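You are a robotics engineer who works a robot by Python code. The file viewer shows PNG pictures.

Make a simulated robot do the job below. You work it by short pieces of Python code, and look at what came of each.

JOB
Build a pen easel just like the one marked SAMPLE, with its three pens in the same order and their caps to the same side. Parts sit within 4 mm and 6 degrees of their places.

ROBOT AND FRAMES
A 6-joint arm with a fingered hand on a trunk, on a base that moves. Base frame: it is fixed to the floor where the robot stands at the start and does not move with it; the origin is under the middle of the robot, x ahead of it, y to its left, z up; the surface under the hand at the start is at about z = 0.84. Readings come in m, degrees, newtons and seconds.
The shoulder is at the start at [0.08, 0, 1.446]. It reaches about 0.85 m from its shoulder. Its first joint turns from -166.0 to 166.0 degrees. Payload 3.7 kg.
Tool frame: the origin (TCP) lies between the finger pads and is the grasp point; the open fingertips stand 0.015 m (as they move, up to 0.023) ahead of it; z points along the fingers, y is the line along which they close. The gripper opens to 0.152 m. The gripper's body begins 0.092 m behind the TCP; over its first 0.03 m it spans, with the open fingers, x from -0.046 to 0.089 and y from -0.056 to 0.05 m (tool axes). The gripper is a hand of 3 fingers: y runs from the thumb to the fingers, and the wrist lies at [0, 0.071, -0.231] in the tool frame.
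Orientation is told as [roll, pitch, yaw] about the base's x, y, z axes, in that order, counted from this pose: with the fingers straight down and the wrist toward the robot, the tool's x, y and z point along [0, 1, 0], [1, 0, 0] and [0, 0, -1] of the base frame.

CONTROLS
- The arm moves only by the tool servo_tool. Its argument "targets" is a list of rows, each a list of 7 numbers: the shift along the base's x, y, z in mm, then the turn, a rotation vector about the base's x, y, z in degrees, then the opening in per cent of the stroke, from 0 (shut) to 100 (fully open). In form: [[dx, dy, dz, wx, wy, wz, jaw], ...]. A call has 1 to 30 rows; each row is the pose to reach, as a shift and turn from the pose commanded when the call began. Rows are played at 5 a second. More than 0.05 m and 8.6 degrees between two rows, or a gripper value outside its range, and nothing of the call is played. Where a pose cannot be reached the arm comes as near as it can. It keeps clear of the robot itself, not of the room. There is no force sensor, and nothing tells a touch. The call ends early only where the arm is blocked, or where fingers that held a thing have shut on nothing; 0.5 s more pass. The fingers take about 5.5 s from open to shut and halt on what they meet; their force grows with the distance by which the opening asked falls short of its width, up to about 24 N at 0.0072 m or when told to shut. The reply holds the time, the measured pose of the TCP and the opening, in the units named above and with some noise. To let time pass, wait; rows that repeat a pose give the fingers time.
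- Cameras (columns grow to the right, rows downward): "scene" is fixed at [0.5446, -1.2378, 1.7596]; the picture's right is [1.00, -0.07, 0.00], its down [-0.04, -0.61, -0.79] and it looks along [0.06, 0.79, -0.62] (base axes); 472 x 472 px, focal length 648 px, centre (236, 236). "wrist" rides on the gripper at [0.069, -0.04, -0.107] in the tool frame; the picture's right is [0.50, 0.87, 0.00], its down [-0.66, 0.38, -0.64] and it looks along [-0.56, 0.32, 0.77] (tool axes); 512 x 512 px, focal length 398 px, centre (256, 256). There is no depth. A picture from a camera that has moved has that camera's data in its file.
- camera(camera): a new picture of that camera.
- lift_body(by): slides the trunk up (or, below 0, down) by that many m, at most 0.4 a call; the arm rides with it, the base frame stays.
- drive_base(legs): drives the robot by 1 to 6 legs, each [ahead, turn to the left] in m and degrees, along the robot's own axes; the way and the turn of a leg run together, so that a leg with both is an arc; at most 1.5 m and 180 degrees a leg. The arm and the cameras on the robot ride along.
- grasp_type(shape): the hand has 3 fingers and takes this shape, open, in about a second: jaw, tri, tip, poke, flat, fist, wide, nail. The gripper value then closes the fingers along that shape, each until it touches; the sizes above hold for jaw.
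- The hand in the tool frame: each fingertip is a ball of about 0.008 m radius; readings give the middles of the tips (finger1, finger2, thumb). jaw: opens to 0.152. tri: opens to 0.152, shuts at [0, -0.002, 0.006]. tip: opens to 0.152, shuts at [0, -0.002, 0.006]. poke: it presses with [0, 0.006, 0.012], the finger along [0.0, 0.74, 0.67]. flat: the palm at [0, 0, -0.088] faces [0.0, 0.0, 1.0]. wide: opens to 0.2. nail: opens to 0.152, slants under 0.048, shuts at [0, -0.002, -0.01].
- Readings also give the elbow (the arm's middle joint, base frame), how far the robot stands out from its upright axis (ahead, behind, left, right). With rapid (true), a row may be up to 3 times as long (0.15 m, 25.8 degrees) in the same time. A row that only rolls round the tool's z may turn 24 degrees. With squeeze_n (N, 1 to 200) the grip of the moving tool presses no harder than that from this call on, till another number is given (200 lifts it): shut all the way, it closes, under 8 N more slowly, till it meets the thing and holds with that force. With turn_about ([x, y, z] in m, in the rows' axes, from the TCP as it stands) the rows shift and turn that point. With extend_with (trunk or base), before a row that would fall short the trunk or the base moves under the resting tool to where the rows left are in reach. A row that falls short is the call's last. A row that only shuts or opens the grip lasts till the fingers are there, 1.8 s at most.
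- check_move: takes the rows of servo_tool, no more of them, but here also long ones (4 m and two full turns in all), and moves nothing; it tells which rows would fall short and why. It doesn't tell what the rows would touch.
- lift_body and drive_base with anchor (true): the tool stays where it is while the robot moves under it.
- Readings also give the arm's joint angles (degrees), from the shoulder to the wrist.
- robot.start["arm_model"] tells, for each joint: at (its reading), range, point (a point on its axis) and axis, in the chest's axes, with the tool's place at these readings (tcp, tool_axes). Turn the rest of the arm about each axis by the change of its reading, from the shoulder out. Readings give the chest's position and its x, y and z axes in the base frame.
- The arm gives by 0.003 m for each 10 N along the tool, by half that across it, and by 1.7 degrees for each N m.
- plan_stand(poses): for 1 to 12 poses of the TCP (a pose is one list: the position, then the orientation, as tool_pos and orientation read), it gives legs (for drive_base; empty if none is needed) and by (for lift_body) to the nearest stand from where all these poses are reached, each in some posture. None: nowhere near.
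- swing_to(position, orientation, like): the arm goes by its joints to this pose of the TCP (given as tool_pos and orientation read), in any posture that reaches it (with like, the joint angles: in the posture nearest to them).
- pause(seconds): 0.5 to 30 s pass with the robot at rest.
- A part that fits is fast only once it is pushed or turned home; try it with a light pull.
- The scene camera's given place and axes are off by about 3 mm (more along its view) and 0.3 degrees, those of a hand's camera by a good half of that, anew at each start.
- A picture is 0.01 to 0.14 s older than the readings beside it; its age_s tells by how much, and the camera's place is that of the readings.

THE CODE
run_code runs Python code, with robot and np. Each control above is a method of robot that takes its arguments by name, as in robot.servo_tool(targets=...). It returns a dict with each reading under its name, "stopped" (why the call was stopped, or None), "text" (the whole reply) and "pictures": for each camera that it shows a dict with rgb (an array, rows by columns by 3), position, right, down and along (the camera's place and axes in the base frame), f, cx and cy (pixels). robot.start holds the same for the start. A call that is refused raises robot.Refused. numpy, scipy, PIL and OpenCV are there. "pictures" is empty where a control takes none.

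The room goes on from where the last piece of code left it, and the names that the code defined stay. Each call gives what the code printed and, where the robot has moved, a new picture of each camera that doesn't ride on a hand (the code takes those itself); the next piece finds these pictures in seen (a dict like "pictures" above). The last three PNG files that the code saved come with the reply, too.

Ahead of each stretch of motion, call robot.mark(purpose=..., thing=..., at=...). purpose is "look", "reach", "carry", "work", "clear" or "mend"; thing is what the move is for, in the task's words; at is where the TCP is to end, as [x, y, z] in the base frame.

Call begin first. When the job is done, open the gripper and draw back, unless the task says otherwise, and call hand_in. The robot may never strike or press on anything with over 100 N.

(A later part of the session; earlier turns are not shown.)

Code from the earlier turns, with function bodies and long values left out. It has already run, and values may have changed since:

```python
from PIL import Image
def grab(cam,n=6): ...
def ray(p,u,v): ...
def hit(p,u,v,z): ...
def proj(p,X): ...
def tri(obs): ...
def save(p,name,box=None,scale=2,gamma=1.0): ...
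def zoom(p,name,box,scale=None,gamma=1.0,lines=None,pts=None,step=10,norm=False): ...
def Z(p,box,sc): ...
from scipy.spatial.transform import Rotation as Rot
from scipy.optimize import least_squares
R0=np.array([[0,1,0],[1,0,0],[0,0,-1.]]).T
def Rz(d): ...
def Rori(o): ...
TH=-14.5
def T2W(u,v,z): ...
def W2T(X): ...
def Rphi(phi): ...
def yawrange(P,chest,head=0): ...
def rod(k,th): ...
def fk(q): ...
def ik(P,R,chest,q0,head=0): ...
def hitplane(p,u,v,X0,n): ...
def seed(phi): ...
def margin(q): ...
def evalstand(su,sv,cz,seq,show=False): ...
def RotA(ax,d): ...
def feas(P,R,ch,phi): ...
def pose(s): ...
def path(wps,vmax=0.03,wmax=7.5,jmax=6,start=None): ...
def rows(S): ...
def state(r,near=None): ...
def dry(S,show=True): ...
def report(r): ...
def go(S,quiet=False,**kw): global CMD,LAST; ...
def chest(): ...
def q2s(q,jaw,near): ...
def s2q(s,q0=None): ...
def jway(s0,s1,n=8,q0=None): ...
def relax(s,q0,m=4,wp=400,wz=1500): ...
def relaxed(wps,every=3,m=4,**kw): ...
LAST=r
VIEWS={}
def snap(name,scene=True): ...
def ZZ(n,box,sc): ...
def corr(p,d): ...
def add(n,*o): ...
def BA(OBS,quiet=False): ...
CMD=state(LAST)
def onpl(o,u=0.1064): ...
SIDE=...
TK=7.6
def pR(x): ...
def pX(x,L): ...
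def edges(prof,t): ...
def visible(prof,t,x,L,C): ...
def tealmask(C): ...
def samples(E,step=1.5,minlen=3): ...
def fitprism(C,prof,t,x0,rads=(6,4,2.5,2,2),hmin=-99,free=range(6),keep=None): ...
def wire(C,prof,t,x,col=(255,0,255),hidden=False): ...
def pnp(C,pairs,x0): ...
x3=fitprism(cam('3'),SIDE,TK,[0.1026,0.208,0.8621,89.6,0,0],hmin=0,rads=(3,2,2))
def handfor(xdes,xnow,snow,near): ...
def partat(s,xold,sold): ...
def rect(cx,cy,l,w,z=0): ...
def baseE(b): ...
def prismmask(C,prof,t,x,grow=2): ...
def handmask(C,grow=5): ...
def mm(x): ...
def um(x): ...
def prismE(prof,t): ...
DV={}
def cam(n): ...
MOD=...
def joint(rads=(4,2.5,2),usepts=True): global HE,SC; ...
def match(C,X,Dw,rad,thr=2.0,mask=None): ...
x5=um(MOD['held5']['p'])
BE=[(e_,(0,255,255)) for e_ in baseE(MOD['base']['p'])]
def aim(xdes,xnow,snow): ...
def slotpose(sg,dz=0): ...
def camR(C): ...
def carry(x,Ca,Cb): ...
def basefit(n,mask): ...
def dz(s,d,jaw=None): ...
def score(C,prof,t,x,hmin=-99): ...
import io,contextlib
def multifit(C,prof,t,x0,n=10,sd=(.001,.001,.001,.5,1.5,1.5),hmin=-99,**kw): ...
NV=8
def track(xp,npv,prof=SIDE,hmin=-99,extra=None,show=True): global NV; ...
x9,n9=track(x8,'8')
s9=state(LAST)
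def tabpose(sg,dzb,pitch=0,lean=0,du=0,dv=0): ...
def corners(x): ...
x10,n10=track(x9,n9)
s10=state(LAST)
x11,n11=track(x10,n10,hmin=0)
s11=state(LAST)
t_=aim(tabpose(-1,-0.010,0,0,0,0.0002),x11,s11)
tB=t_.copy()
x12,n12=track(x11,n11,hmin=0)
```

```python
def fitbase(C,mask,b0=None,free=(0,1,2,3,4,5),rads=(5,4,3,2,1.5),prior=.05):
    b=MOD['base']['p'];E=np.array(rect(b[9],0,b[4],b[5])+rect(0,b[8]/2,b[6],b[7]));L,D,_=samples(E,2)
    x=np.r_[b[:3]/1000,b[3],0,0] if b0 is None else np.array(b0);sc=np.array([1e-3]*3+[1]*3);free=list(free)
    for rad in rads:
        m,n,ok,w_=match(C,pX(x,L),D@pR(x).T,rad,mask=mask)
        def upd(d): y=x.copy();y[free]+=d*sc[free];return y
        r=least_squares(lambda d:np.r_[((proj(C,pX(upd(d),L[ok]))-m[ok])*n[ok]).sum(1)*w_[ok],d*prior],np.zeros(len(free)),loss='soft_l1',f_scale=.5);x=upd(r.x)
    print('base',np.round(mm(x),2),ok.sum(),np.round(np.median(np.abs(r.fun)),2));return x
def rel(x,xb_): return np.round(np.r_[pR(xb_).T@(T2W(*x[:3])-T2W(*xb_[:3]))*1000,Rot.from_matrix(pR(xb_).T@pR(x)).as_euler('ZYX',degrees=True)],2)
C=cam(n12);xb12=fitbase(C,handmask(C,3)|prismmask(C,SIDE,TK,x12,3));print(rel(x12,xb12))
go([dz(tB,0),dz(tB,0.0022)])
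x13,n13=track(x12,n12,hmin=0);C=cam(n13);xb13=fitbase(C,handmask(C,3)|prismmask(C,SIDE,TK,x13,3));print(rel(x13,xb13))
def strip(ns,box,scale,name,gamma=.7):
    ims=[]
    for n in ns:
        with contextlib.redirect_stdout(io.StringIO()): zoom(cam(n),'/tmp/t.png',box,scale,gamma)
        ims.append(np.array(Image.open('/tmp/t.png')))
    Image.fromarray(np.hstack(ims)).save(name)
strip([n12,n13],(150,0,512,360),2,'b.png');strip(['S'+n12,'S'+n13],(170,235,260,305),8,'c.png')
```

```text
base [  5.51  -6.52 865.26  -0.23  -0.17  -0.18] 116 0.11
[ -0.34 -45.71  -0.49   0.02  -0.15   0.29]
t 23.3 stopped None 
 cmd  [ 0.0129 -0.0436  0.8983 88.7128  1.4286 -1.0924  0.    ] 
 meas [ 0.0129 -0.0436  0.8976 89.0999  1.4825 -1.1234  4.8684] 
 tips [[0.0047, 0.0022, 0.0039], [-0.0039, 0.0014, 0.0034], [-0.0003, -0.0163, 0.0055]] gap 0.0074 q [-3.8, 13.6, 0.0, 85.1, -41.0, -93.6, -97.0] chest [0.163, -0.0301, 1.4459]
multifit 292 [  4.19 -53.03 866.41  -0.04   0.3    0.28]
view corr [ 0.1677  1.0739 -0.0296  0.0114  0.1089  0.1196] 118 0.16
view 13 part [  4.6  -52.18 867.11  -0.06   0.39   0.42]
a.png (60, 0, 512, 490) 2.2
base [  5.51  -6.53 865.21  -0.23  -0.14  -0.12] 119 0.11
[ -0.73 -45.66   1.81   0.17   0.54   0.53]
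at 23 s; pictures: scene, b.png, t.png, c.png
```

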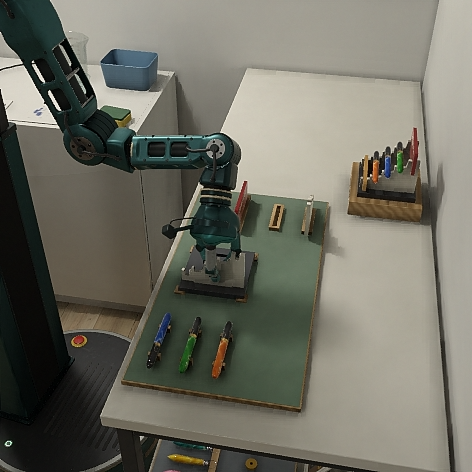

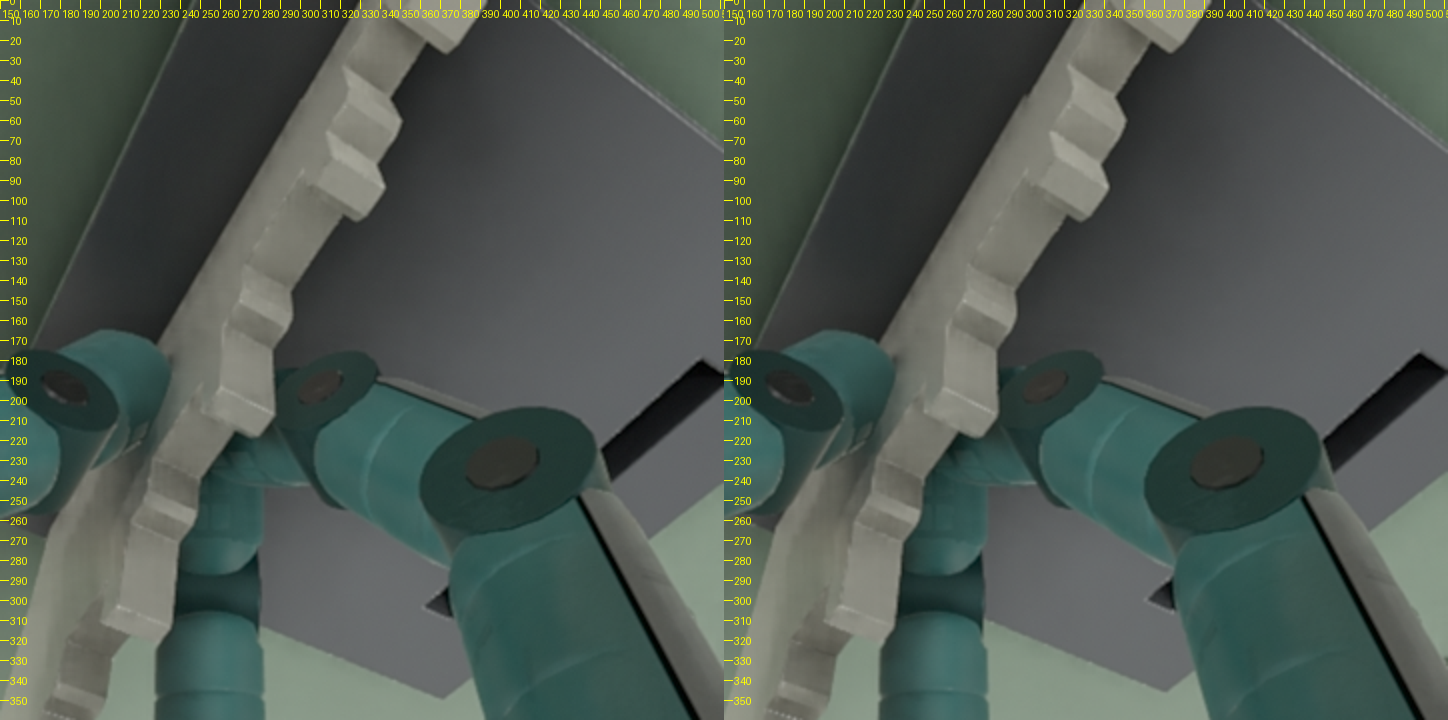

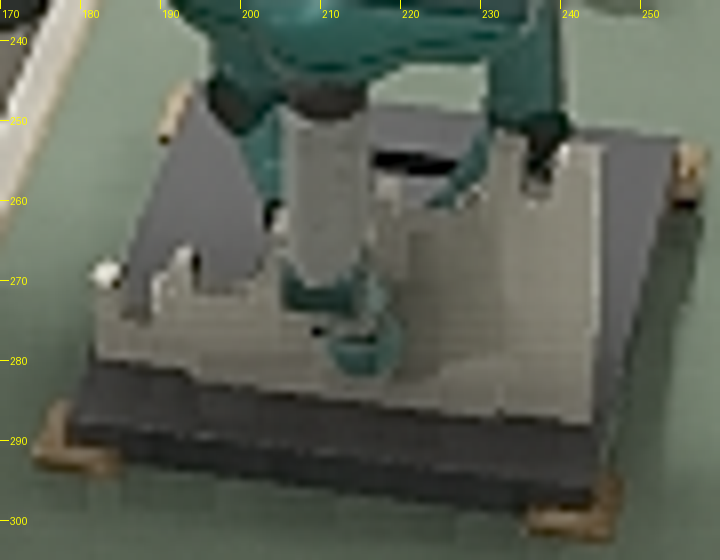

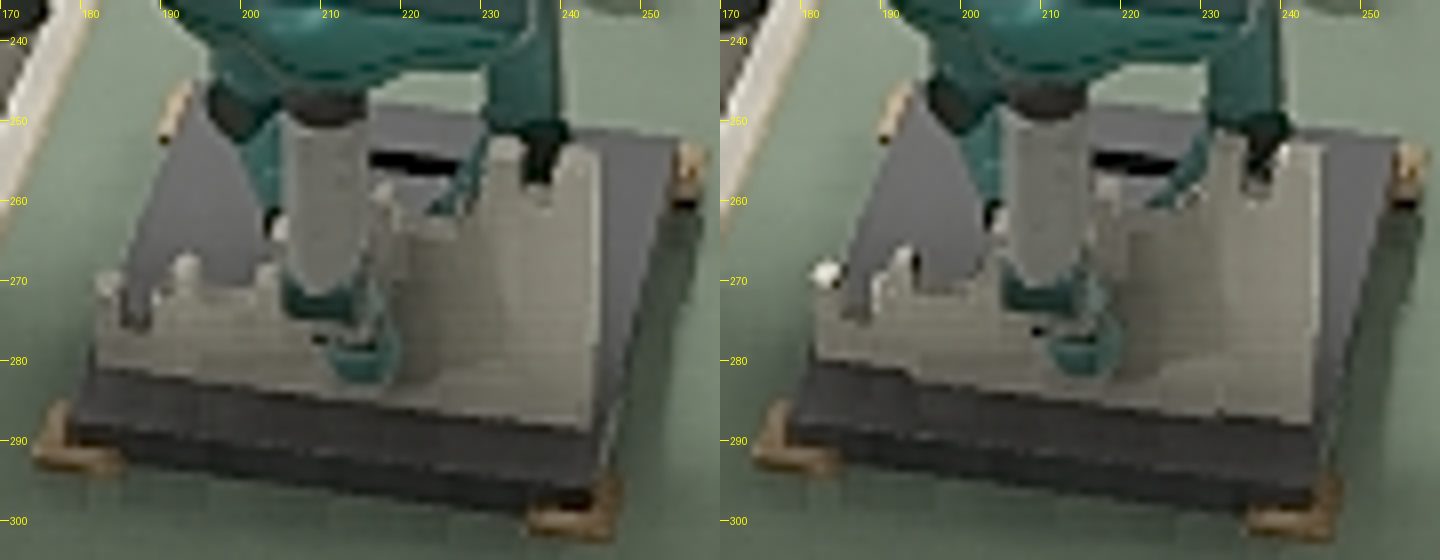

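```python
tB[1]+=0.0004
go([dz(tB,d) for d in(-0.001,-0.005,-0.009)])
x14,n14=track(x13,n13,hmin=0);C=cam(n14);xb14=fitbase(C,handmask(C,3)|prismmask(C,SIDE,TK,x14,3));print(rel(x14,xb14))
s14=state(LAST)
go([dz(tB,-0.003),dz(tB,min(0.0015,s14[2]-tB[2]+0.0025))])
x15,n15=track(x14,n14,hmin=0);C=cam(n15);xb15=fitbase(C,handmask(C,3)|prismmask(C,SIDE,TK,x15,3));print(rel(x15,xb15))
strip([n14,n15],(150,0,512,360),2,'b.png');strip(['S'+n14,'S'+n15],(170,235,260,305),8,'c.png')
```

```text
t 24.1 stopped None 
 cmd  [ 0.0129 -0.0432  0.8871 88.7128  1.4286 -1.0924  0.    ] 
 meas [ 0.0132 -0.0424  0.8942 89.0998  1.6794 -1.3265  5.1974] 
 tips [[0.0047, 0.0022, 0.0039], [-0.0039, 0.0014, 0.0034], [-0.0003, -0.0163, 0.0055]] gap 0.0079 q [-4.0, 13.7, 0.0, 83.7, -41.2, -92.5, -95.9] chest [0.1607, -0.0304, 1.4458]
multifit 296 [  4.62 -51.92 864.69  -0.04  -0.28  -0.16]
view corr [-0.3462  0.6658  0.055   0.0333  0.0755  0.0679] 115 0.2
view 14 part [  5.07 -51.77 865.05  -0.04  -0.2   -0.09]
a.png (60, 0, 512, 490) 2.2
base [  5.51  -6.53 865.32  -0.23  -0.15  -0.24] 116 0.12
[ -0.25 -45.25  -0.46   0.19  -0.05   0.15]
t 24.7 stopped None 
 cmd  [ 0.0129 -0.0432  0.8967 88.7128  1.4286 -1.0924  0.    ] 
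 meas [ 0.0124 -0.0431  0.8946 89.1999  1.3845 -1.1194  5.    ] 
 tips [[0.0047, 0.0022, 0.0039], [-0.0039, 0.0014, 0.0034], [-0.0003, -0.0163, 0.0055]] gap 0.0076 q [-3.9, 13.5, 0.0, 84.7, -41.0, -93.2, -96.6] chest [0.1638, -0.0317, 1.4463]
multifit 299 [  5.21 -52.4  865.18   0.23  -0.29   0.04]
view corr [0.1614 0.1921 0.4793 0.0245 0.0571 0.0416] 113 0.16
view 15 part [  5.4  -51.92 864.91   0.23  -0.24   0.09]
a.png (60, 0, 512, 490) 2.2
base [  5.51  -6.54 865.29  -0.23  -0.08  -0.15] 113 0.1
[  0.06 -45.38  -0.51   0.46  -0.15   0.24]
at 25 s; pictures: scene, b.png, t.png, c.png
```

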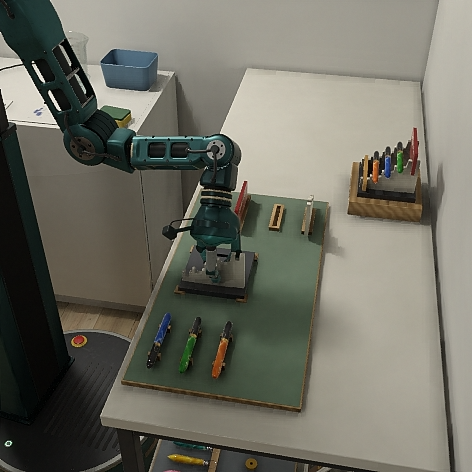

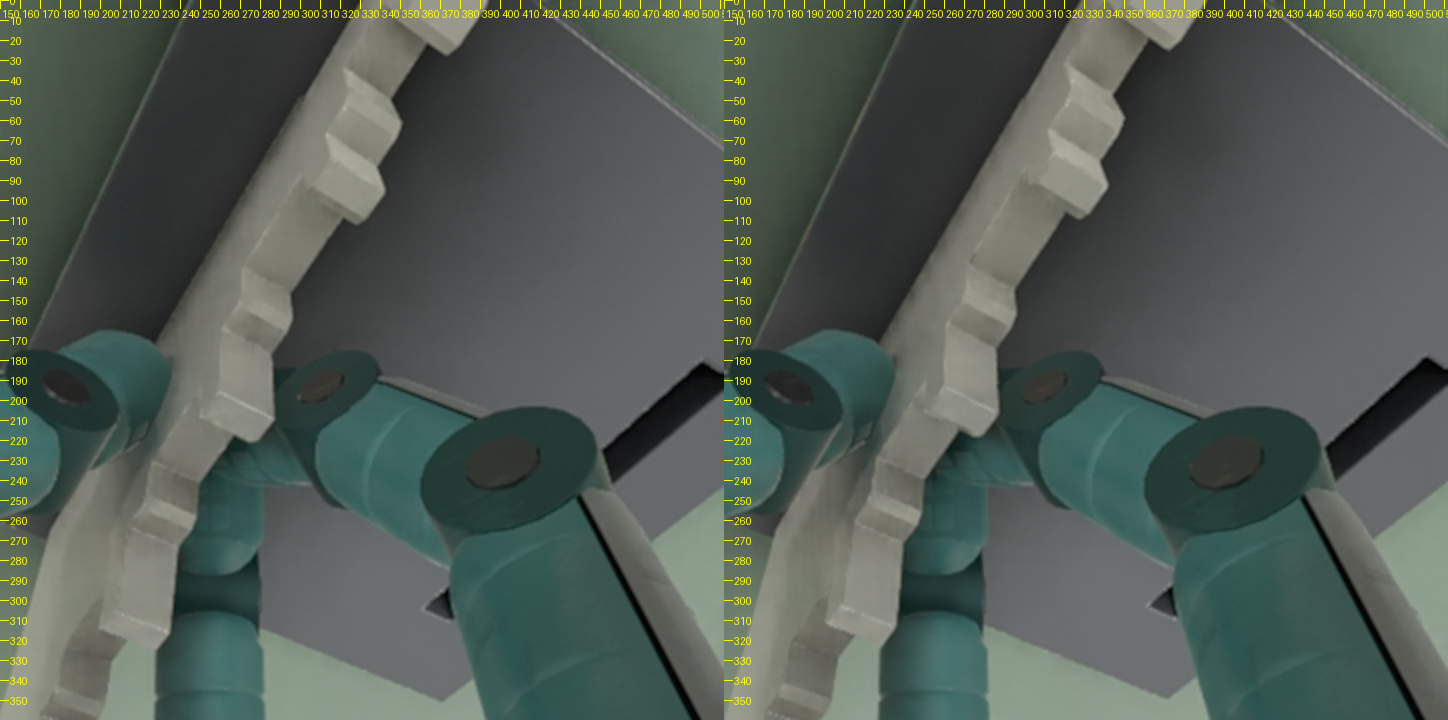

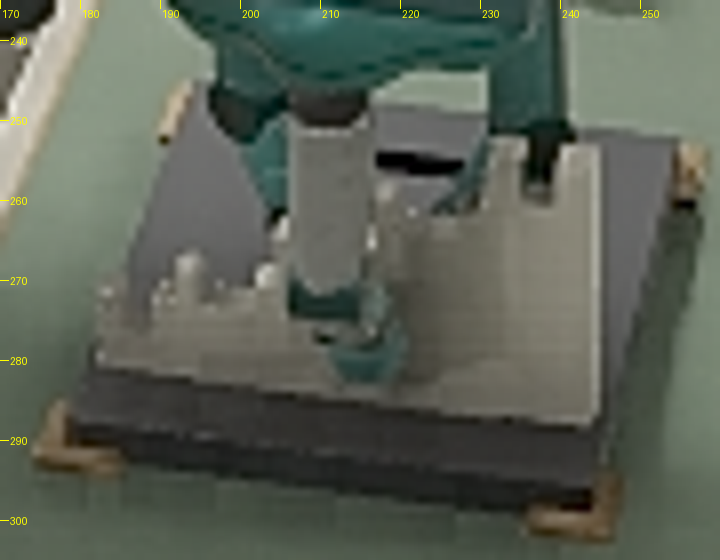

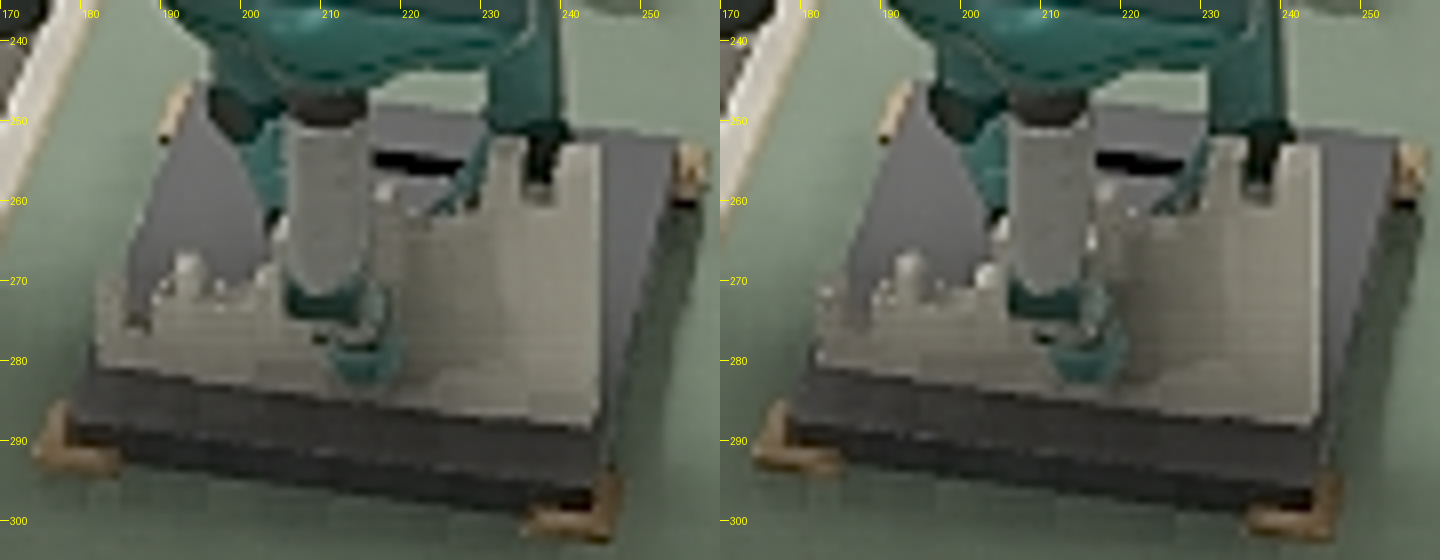

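```python
go([dz(CMD,0.0015)])
x16,n16=track(x15,n15,hmin=0);C=cam(n16);xb16=fitbase(C,handmask(C,3)|prismmask(C,SIDE,TK,x16,3));print(rel(x16,xb16))
strip([n15,n16],(150,0,512,360),2,'b.png');strip(['S'+n15,'S'+n16],(170,235,260,305),8,'c.png')
```

```text
t 25.2 stopped None 
 cmd  [ 0.0129 -0.0432  0.8982 88.7128  1.4286 -1.0924  0.    ] 
 meas [ 0.0129 -0.0435  0.8964 89.0999  1.3841 -1.0219  4.9342] 
 tips [[0.0047, 0.0022, 0.0039], [-0.0039, 0.0014, 0.0034], [-0.0003, -0.0163, 0.0055]] gap 0.0075 q [-3.9, 13.5, 0.0, 85.1, -41.0, -93.5, -96.8] chest [0.1636, -0.0316, 1.4465]
multifit 297 [  4.76 -52.46 866.32   0.35  -0.24   0.16]
view corr [0.2934 0.1787 0.0955 0.0545 0.0782 0.1106] 121 0.2
view 16 part [  4.54 -51.93 866.28   0.32  -0.12   0.25]
a.png (60, 0, 512, 490) 2.2
base [  5.51  -6.49 865.29  -0.18  -0.13  -0.19] 119 0.12
[ -0.82 -45.45   0.84   0.5    0.01   0.44]
at 25 s; pictures: scene, b.png, t.png, c.png
```

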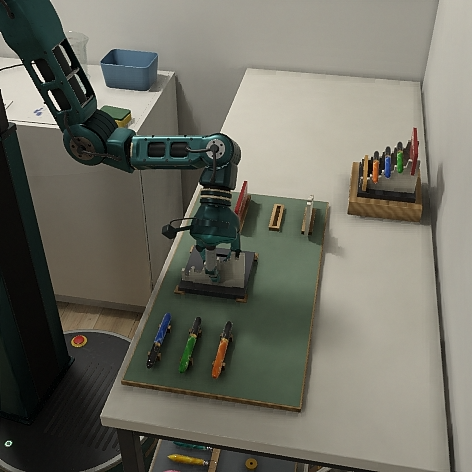

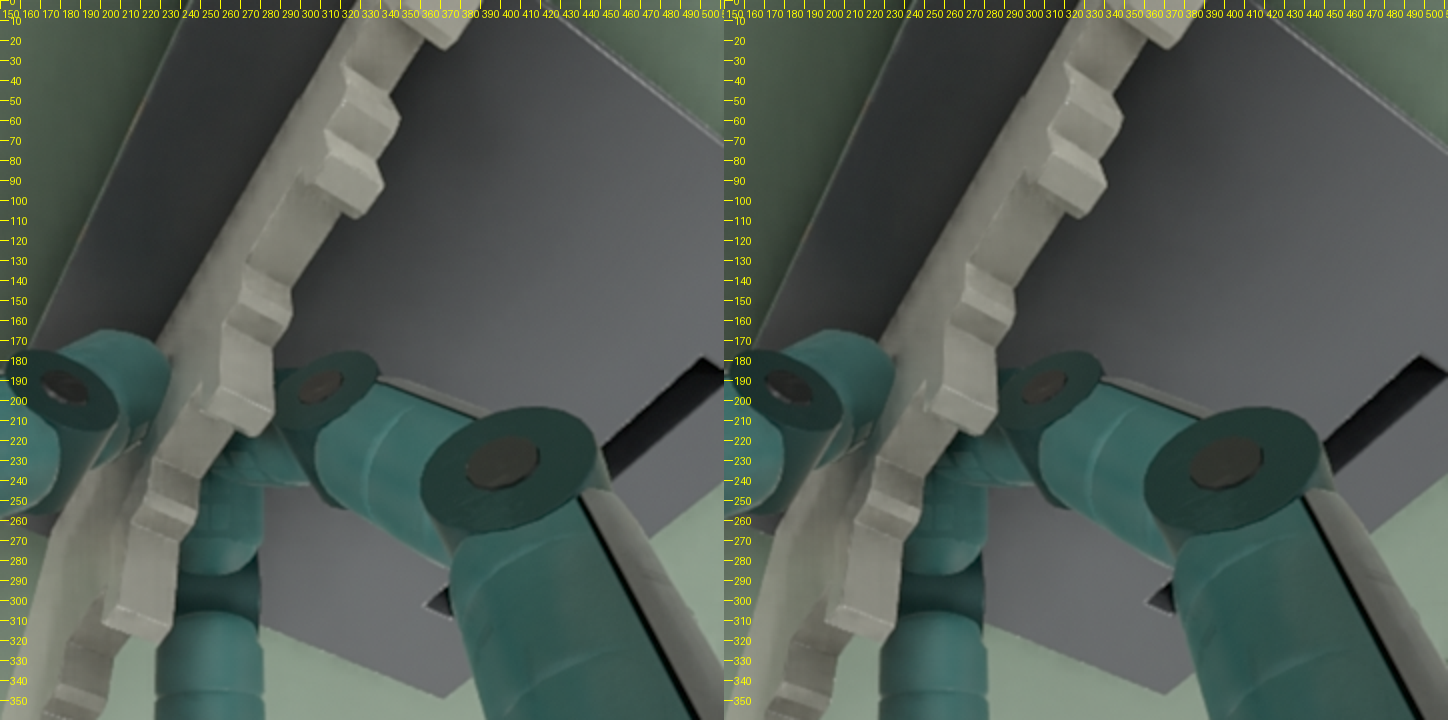

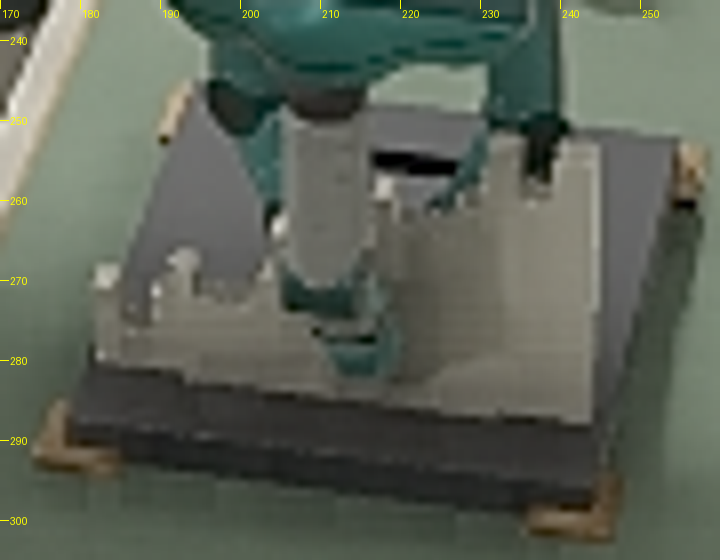

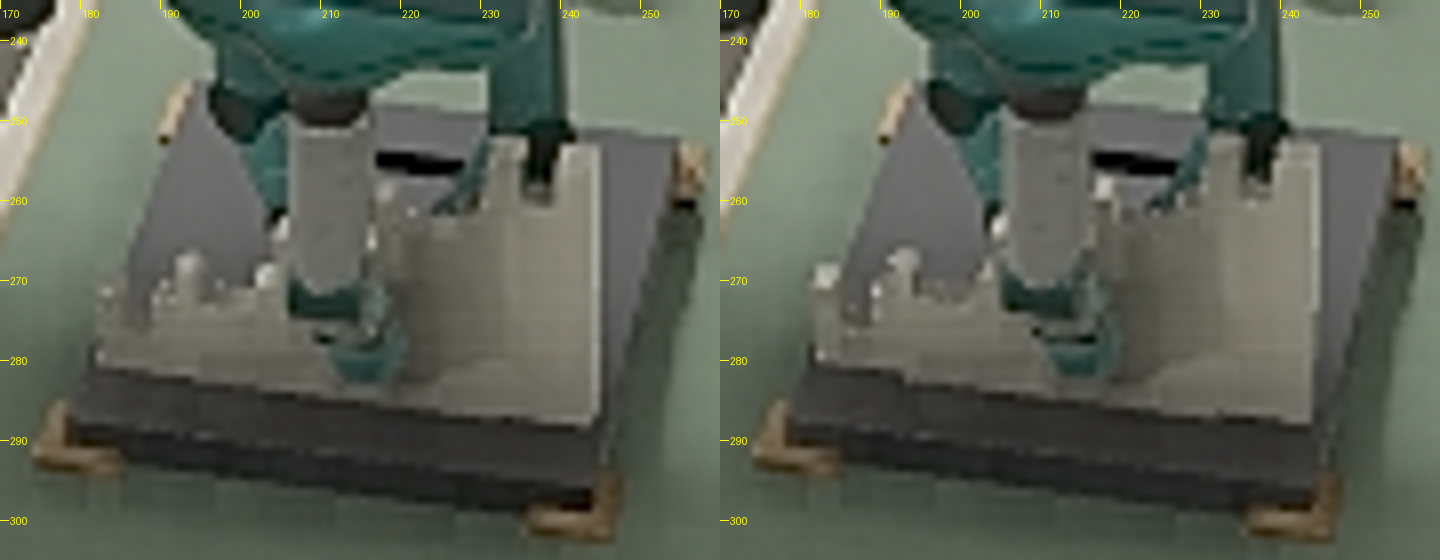

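```python
xs2=multifit(cam('2'),SIDE,TK,[0.178,0.2078,0.8621,-90.4,0,0],n=8,hmin=0,free=(0,1,2),sd=(.001,.001,.001,0,0,0))
xs2S=multifit(cam('S'),SIDE,TK,xs2,n=1,hmin=0,free=(0,1))
zoom(cam('2'),'a.png',(20,0,160,150),7,0.9,lines=wire(cam('2'),SIDE,TK,xs2))
zoom(cam('5'),'b.png',(330,390,470,512),7,0.9,lines=wire(cam('5'),SIDE,TK,xs2))
seat=dz(tB,-0.003);op=seat.copy();op[1]-=0.0012;op[2]+=0.001;op[6]=24
Sc=path([[0.010,-0.046,0.95,89.5,0.5,0,26],[0.014,-0.043,0.985,97,0,0,26]],start=op,vmax=0.022)
Sr=path([[0.08,0.05,1.0,140,0,0,26],[0.168,0.185,0.99,177,0,0,26],[0.1735,0.199,0.968,179.6,0,0,26]],start=Sc[-1])
dry(np.vstack([Sc,Sr,[[0.1735,0.199,0.897,179.6,0,0,26]]]))
print(robot.check_move(targets=rows(np.vstack([Sc,Sr,[[0.1735,0.199,0.93,179.6,0,0,26],[0.1735,0.199,0.897,179.6,0,0,26]]])))['text'])
```

```text
multifit 183 [177.82 207.93 863.81 -90.4    0.     0.  ]
multifit 317 [177.34 205.54 863.81 -90.4    0.     0.  ]
a.png (20, 0, 160, 150) 7
b.png (330, 390, 470, 512) 7
21 margins [20, 17, 15, 12, 11, 11, 13, 15, 17, 20, 22, 25, 28, 26, 23, 20, 16, 13, 11, 12, 17] end [ -25.   38.    0.   44.  -16.  -44. -155.]
every row is in reach
fingertips at the last pose, as now bent (base frame): [[0.795, -0.062, 0.893], [0.797, -0.054, 0.893], [0.814, -0.063, 0.891]]
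at 25 s; pictures: scene, a.png, b.png
```

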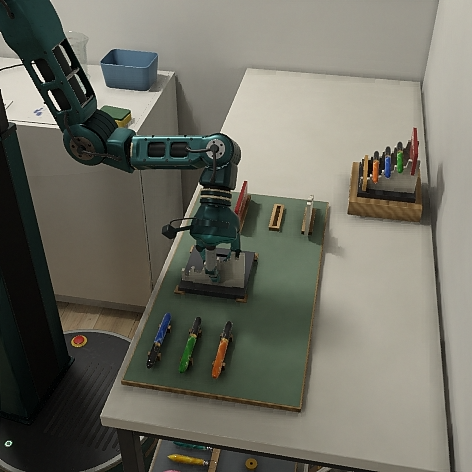

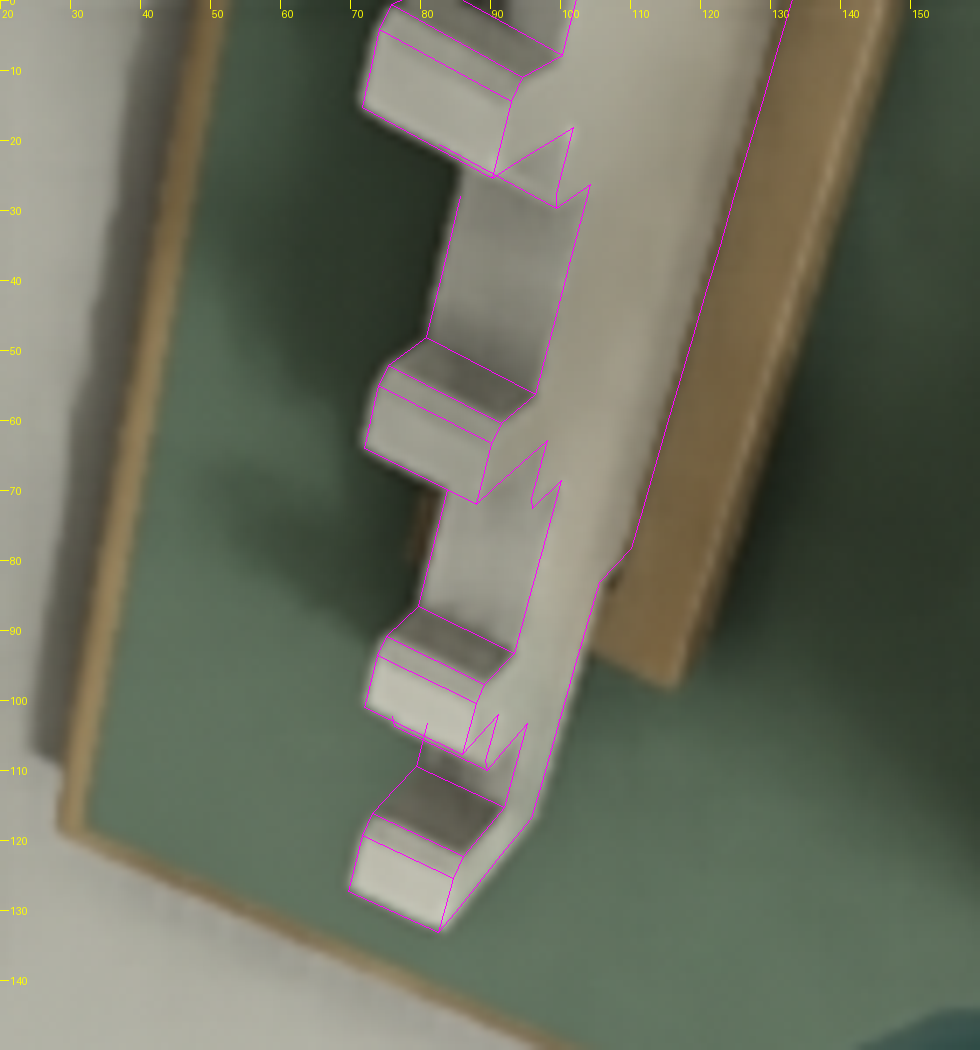

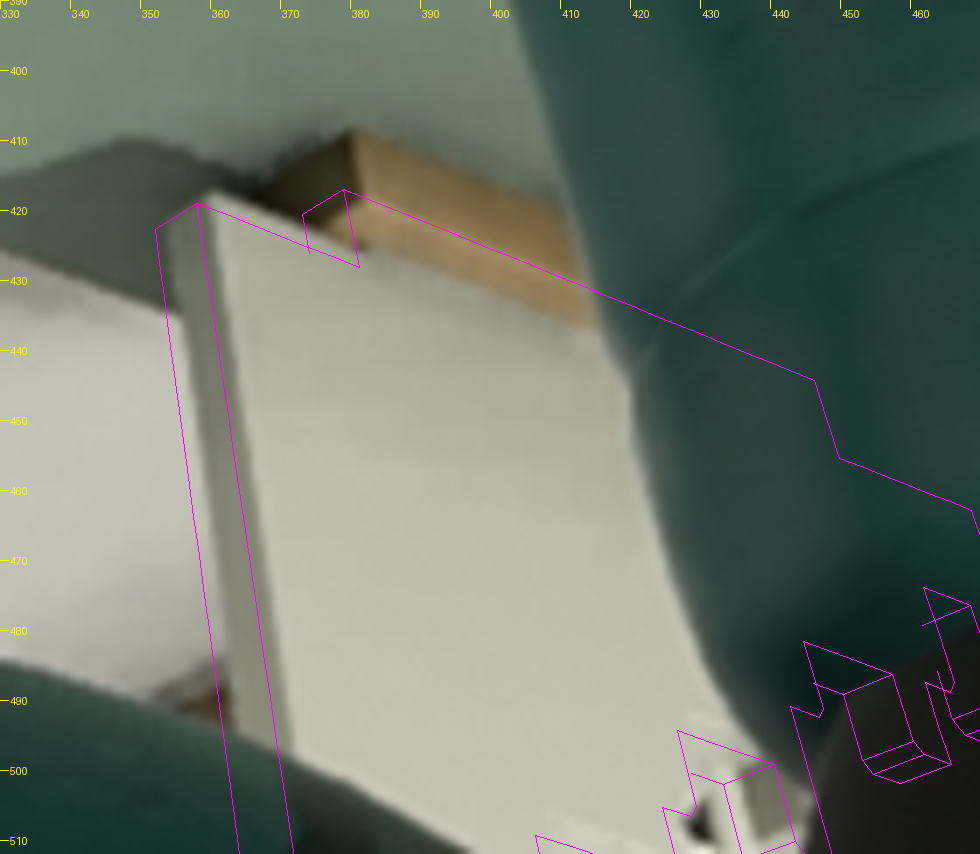

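```python
robot.mark(purpose='work',thing='first side plate into the slot of the base',at=[float(x) for x in T2W(*seat[:3])])
go([dz(seat,0.002),seat],quiet=True)
robot.mark(purpose='clear',thing='first side plate of the easel',at=[float(x) for x in T2W(*Sc[-1,:3])])
Op=[np.r_[(seat+(op-seat)*f)[:6],j] for f,j in((.4,12),(.8,16),(1,20),(1,24))]
Op[-1][2]+=0.003
go(np.vstack([Op,Sc]))
NV+=1;n17=str(NV);snap(n17)
xB=multifit(cam(n17),SIDE,TK,slotpose(-1),hmin=0,n=8)
zoom(cam(n17),'b.png',(0,0,512,512),2,0.8,lines=BE+wire(cam(n17),SIDE,TK,xB),step=20)
g2=np.array([0.1730,0.1985,0.897,179.5,0,0,24])
robot.mark(purpose='reach',thing='second side plate of the easel',at=[float(x) for x in T2W(*g2[:3])])
S=path([[0.08,0.05,1.0,140,0,0,26],[0.166,0.185,0.992,177,0,0,26],[0.1730,0.1985,0.968,179.5,0,0,26],g2],vmax=0.026);dry(S)
go(S);NV+=1;n18=str(NV);snap(n18)
x18=multifit(cam(n18),SIDE,TK,[0.1775,0.2085,0.8622,-90.4,0,0],hmin=0,n=8)
zoom(cam(n18),'a.png',(0,0,512,512),2,0.8,lines=wire(cam(n18),SIDE,TK,x18),step=20)
```

```text
t 29.3 stopped None 
 cmd  [ 0.014 -0.043  0.985 97.     0.     0.    26.   ] 
 meas [ 0.0131 -0.0416  0.9861 97.4002  0.3967  0.0515 25.7895] 
 tips [[0.0238, 0.014, 0.006], [-0.0239, 0.0146, 0.0068], [-0.0005, -0.028, 0.0063]] gap 0.0392 q [-3.2, 15.5, 0.0, 102.1, -40.3, -103.7, -116.5] chest [0.1635, -0.0313, 1.4458]
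multifit 279 [  6.63 -51.26 864.45  -0.07  -0.47  -0.15]
b.png (0, 0, 512, 512) 2
17 margins [13, 15, 18, 20, 23, 26, 28, 25, 22, 19, 16, 13, 11, 12, 13, 15, 17] end [ -24.   38.    0.   44.  -16.  -45. -155.]
t 33.2 stopped None 
 cmd  [  0.173    0.1985   0.897  179.5      0.       0.      24.    ] 
 meas [  0.1734   0.2      0.8962 179.8     -0.      -0.      24.0132] 
 tips [[0.0221, 0.0131, 0.006], [-0.0218, 0.013, 0.0058], [-0.0001, -0.0262, 0.0058]] gap 0.0365 q [-24.5, 38.3, 0.0, 43.2, -15.8, -43.9, -155.2] chest [0.1637, -0.0314, 1.4459]
multifit 340 [178.59 209.96 862.71 -90.28   0.18   0.23]
a.png (0, 0, 512, 512) 2
at 33 s; pictures: scene, b.png, a.png
```

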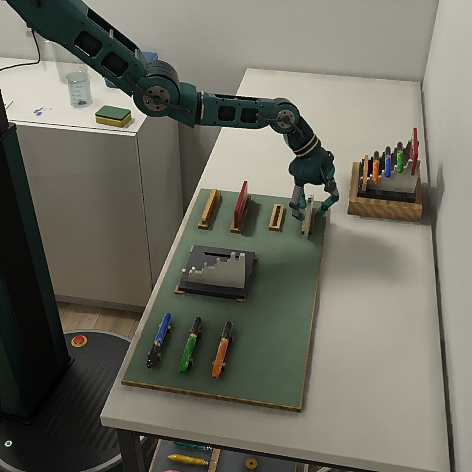

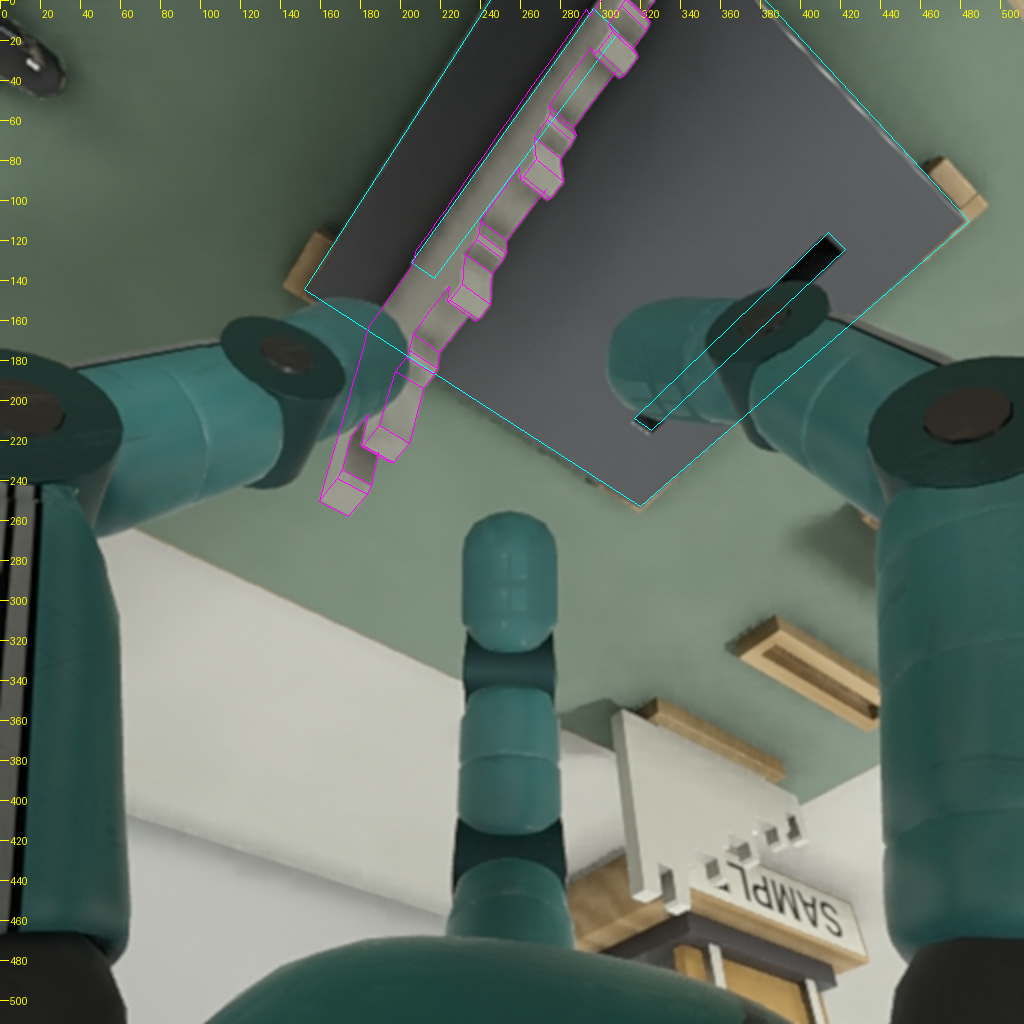

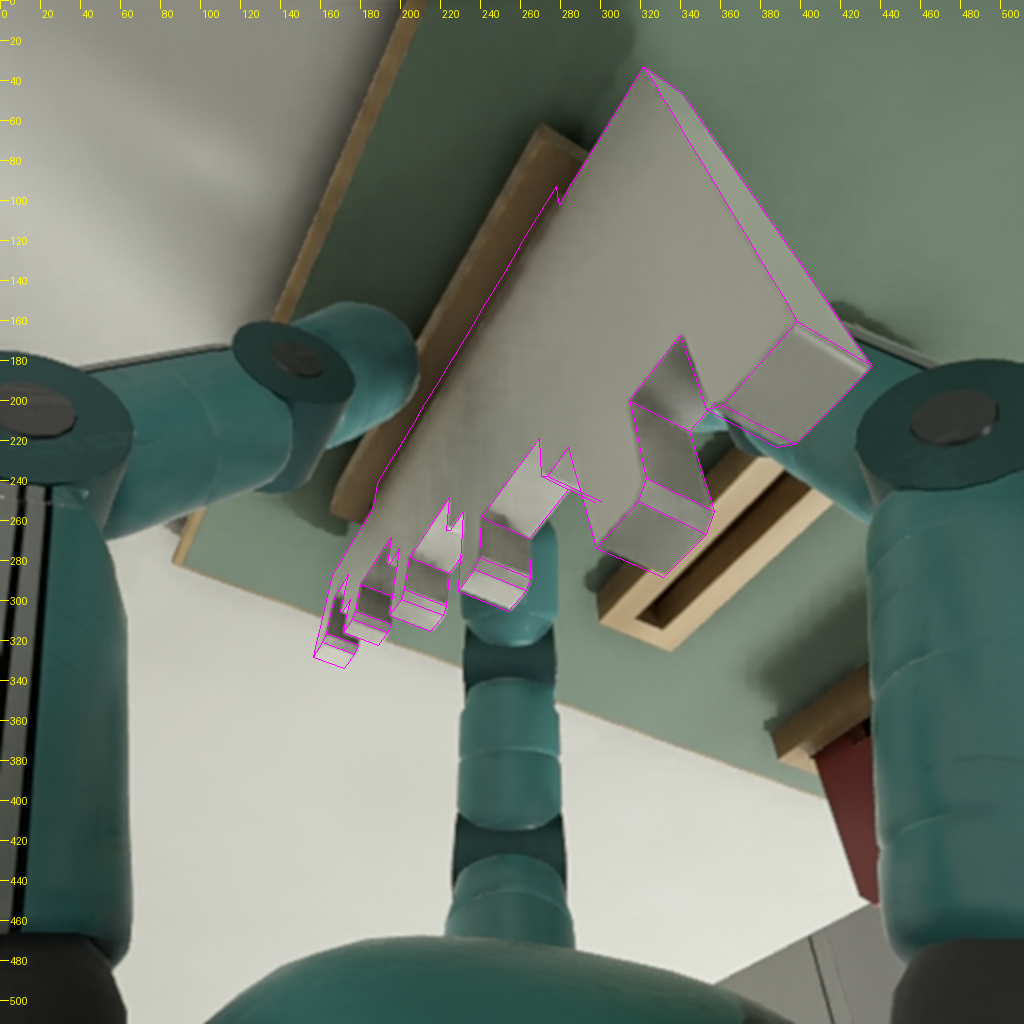

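```python
RCT=Rot.from_euler('xyz',[-40,0,60],degrees=True).as_matrix();PCT=np.array([0.0693,-0.04,-0.1068])
def toolof(n):
    V=corr(VIEWS[n],DV.get(n,np.zeros(6)));R=camR(V)@RCT.T;return V['position']-R@PCT,R
def sof(n,near=None):
    P,R=toolof(n);a_,b_,c_=Rot.from_matrix(Rz(-TH)@R@R0.T).as_euler('zyx',degrees=True);near=VIEWS[n]['cmd'][3]
    return np.r_[W2T(P),a_+360*np.round((near-a_)/360),-b_,c_,VIEWS[n]['cmd'][6]]
def intool(n,x,L): P,R=toolof(n);return np.round(R.T@(pX(x,L)-P)*1000,2)
print(intool('3',x3,[8,0,29]),intool('5',x5,[8,0,29]),intool(n18,x18,[10,0,29]))
off=-intool(n18,x18,[10,0,29])[1]/1000
t_=CMD.copy();t_[0]+=off-0.0049 if abs(off-0.0049)>0.0005 else 0
go([np.r_[t_[:6],20],np.r_[t_[:6],5.8]])
NV+=1;n19=str(NV);snap(n19)
x19=multifit(cam(n19),SIDE,TK,x18,hmin=0,n=8);print(intool(n19,x19,[10,0,29]))
zoom(cam(n19),'a.png',(0,0,512,512),2,0.8,lines=wire(cam(n19),SIDE,TK,x19),step=20)
```

```text
[-0.49 -6.32  7.28] [ 0.56 -7.95  5.53] [ 0.75 -4.75  5.02]
t 34.9 stopped None 
 cmd  [  0.173    0.1985   0.897  179.5      0.       0.       5.8   ] 
 meas [  0.1728   0.1999   0.896  179.8     -0.      -0.       9.2105] 
 tips [[0.007, 0.0042, 0.0025], [-0.0071, 0.0035, 0.0025], [0.0002, -0.0146, 0.0056]] gap 0.014 q [-24.5, 38.2, 0.0, 43.4, -15.8, -44.0, -155.2] chest [0.1636, -0.0312, 1.4458]
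multifit 300 [179.06 210.49 863.3  -90.34   1.16  -3.33]
[ 0.71 -7.52  4.37]
a.png (0, 0, 512, 512) 2
at 35 s; pictures: scene, a.png
```

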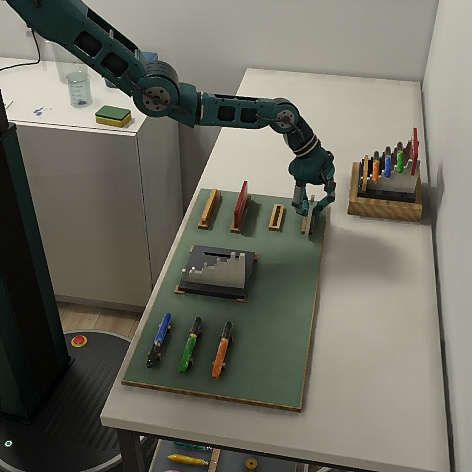

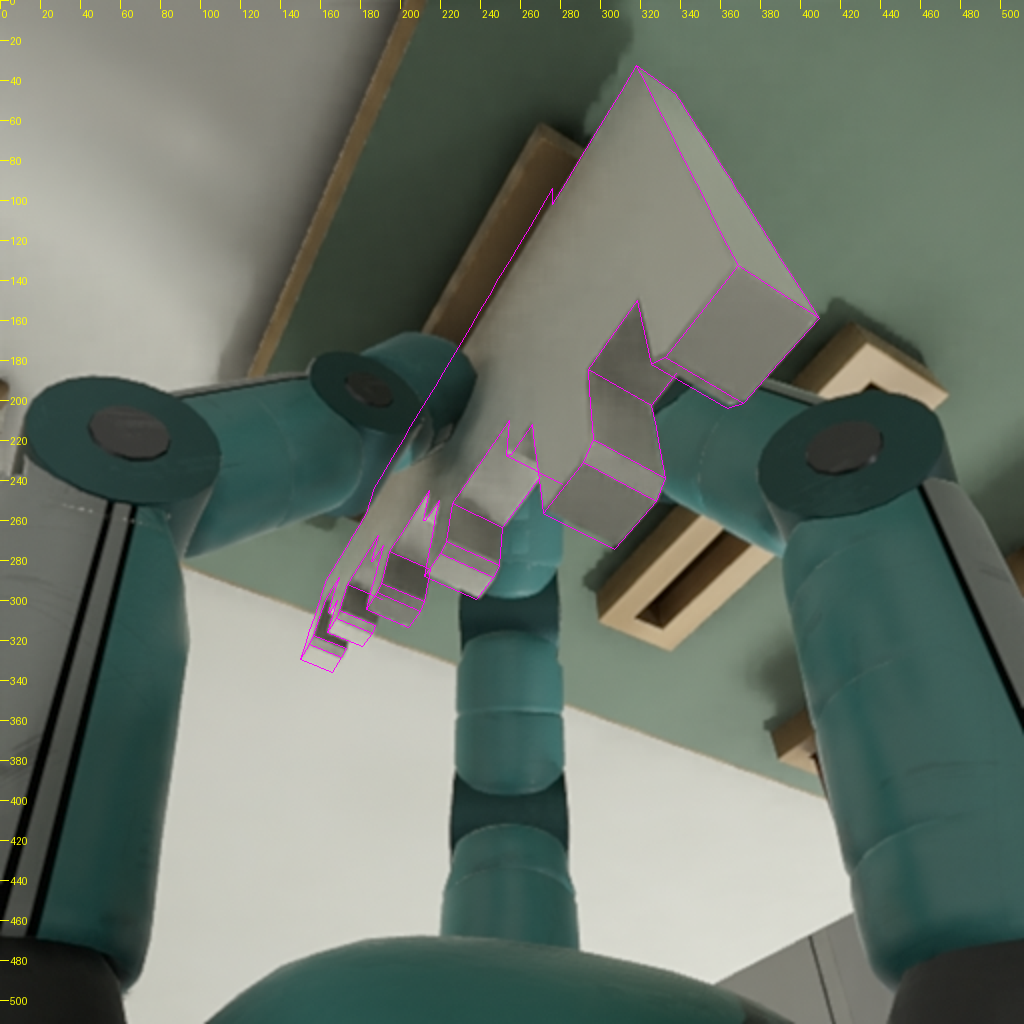

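```python
s19=sof(n19)
goal=handfor(slotpose(1,0.022),x19,s19,-90);print(goal)
J=5.8
robot.mark(purpose='carry',thing='second side plate of the easel',at=[float(x) for x in T2W(goal[0],goal[1],goal[2]-0.022)])
go([[0.1728,0.1985,0.901,179.5,0,0,J],[0.1728,0.1985,0.908,179.5,0,0,J],[0.173,0.1985,0.918,179.5,0,0,J],[0.172,0.196,0.927,179,0,0,J]])
NV+=1;n20=str(NV);snap(n20)
x20=multifit(cam(n20),SIDE,TK,carry(x19,cam(n19),cam(n20)),n=8);print(intool(n20,x20,[10,0,29]))
zoom(cam(n20),'a.png',(0,0,512,512),2,0.8,lines=wire(cam(n20),SIDE,TK,x20),step=20)
goal=handfor(slotpose(1,0.0145),x20,sof(n20),-90);print(goal)
Wp=relaxed([[0.14,0.135,0.932,125,0,0,J],[0.115,0.10,0.93,60,0,0,J],[0.10,0.09,0.927,0,0,0,J],[0.07,0.06,0.928,-55,0,0,J],dz(goal,0.013)],every=4);print(np.array(Wp))
S=path(Wp+[goal]);dry(S)
```

```text
[  0.0147   0.0308   0.9201 -90.1359   1.0556   3.3751   5.8   ]
t 36.2 stopped None 
 cmd  [  0.172   0.196   0.927 179.      0.      0.      5.8  ] 
 meas [  0.1713   0.1974   0.9267 179.3     -0.      -0.       9.0132] 
 tips [[0.007, 0.0042, 0.0025], [-0.0071, 0.0035, 0.0025], [0.0002, -0.0146, 0.0056]] gap 0.0137 q [-24.3, 35.7, 0.0, 54.8, -14.0, -52.6, -157.8] chest [0.1636, -0.0313, 1.4458]
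multifit 322 [177.97 208.09 893.72 -90.86   0.9   -2.94]
[ 0.7  -7.5   4.55]
a.png (0, 0, 512, 512) 2
[  0.0147   0.0308   0.9129 -90.0892   0.7245   3.0138   5.8   ]
[[  0.1548   0.1616   0.9304 152.5225  -0.      -0.       5.8   ]
 [  0.1425   0.139    0.9319 130.1471   0.       0.       5.8   ]
 [  0.1292   0.1182   0.9316 100.3133  -0.      -0.       5.8   ]
 [  0.1183   0.1033   0.9304  70.4795   0.       0.       5.8   ]
 [  0.1092   0.0962   0.929   40.656    0.6474   0.155    5.8   ]
 [  0.1031   0.0933   0.9276  18.28     1.5857   0.2208   5.8   ]
 [  0.0958   0.086    0.9271 -11.5631  -0.0754  -0.0002   5.8   ]
 [  0.0879   0.069    0.9275 -41.346   -4.6195   0.5522   5.8   ]
 [  0.0814   0.056    0.9265 -64.0915  -5.9684   0.2777   5.8   ]
 [  0.0147   0.0308   0.9259 -90.0892   0.7245   3.0138   5.8   ]]
38 margins [19, 27, 34, 42, 46, 42, 38, 34, 30, 27, 23, 20, 17, 14, 12, 10, 9, 8, 9, 10, 9, 6, 5, 6, 7, 8, 6, 8, 8, 4, -42, -715, -630, -553, -469, -468, -405, -451] end [   1.   59.    0.   10.   43.  -79. -172.]
at 36 s; pictures: scene, a.png
```

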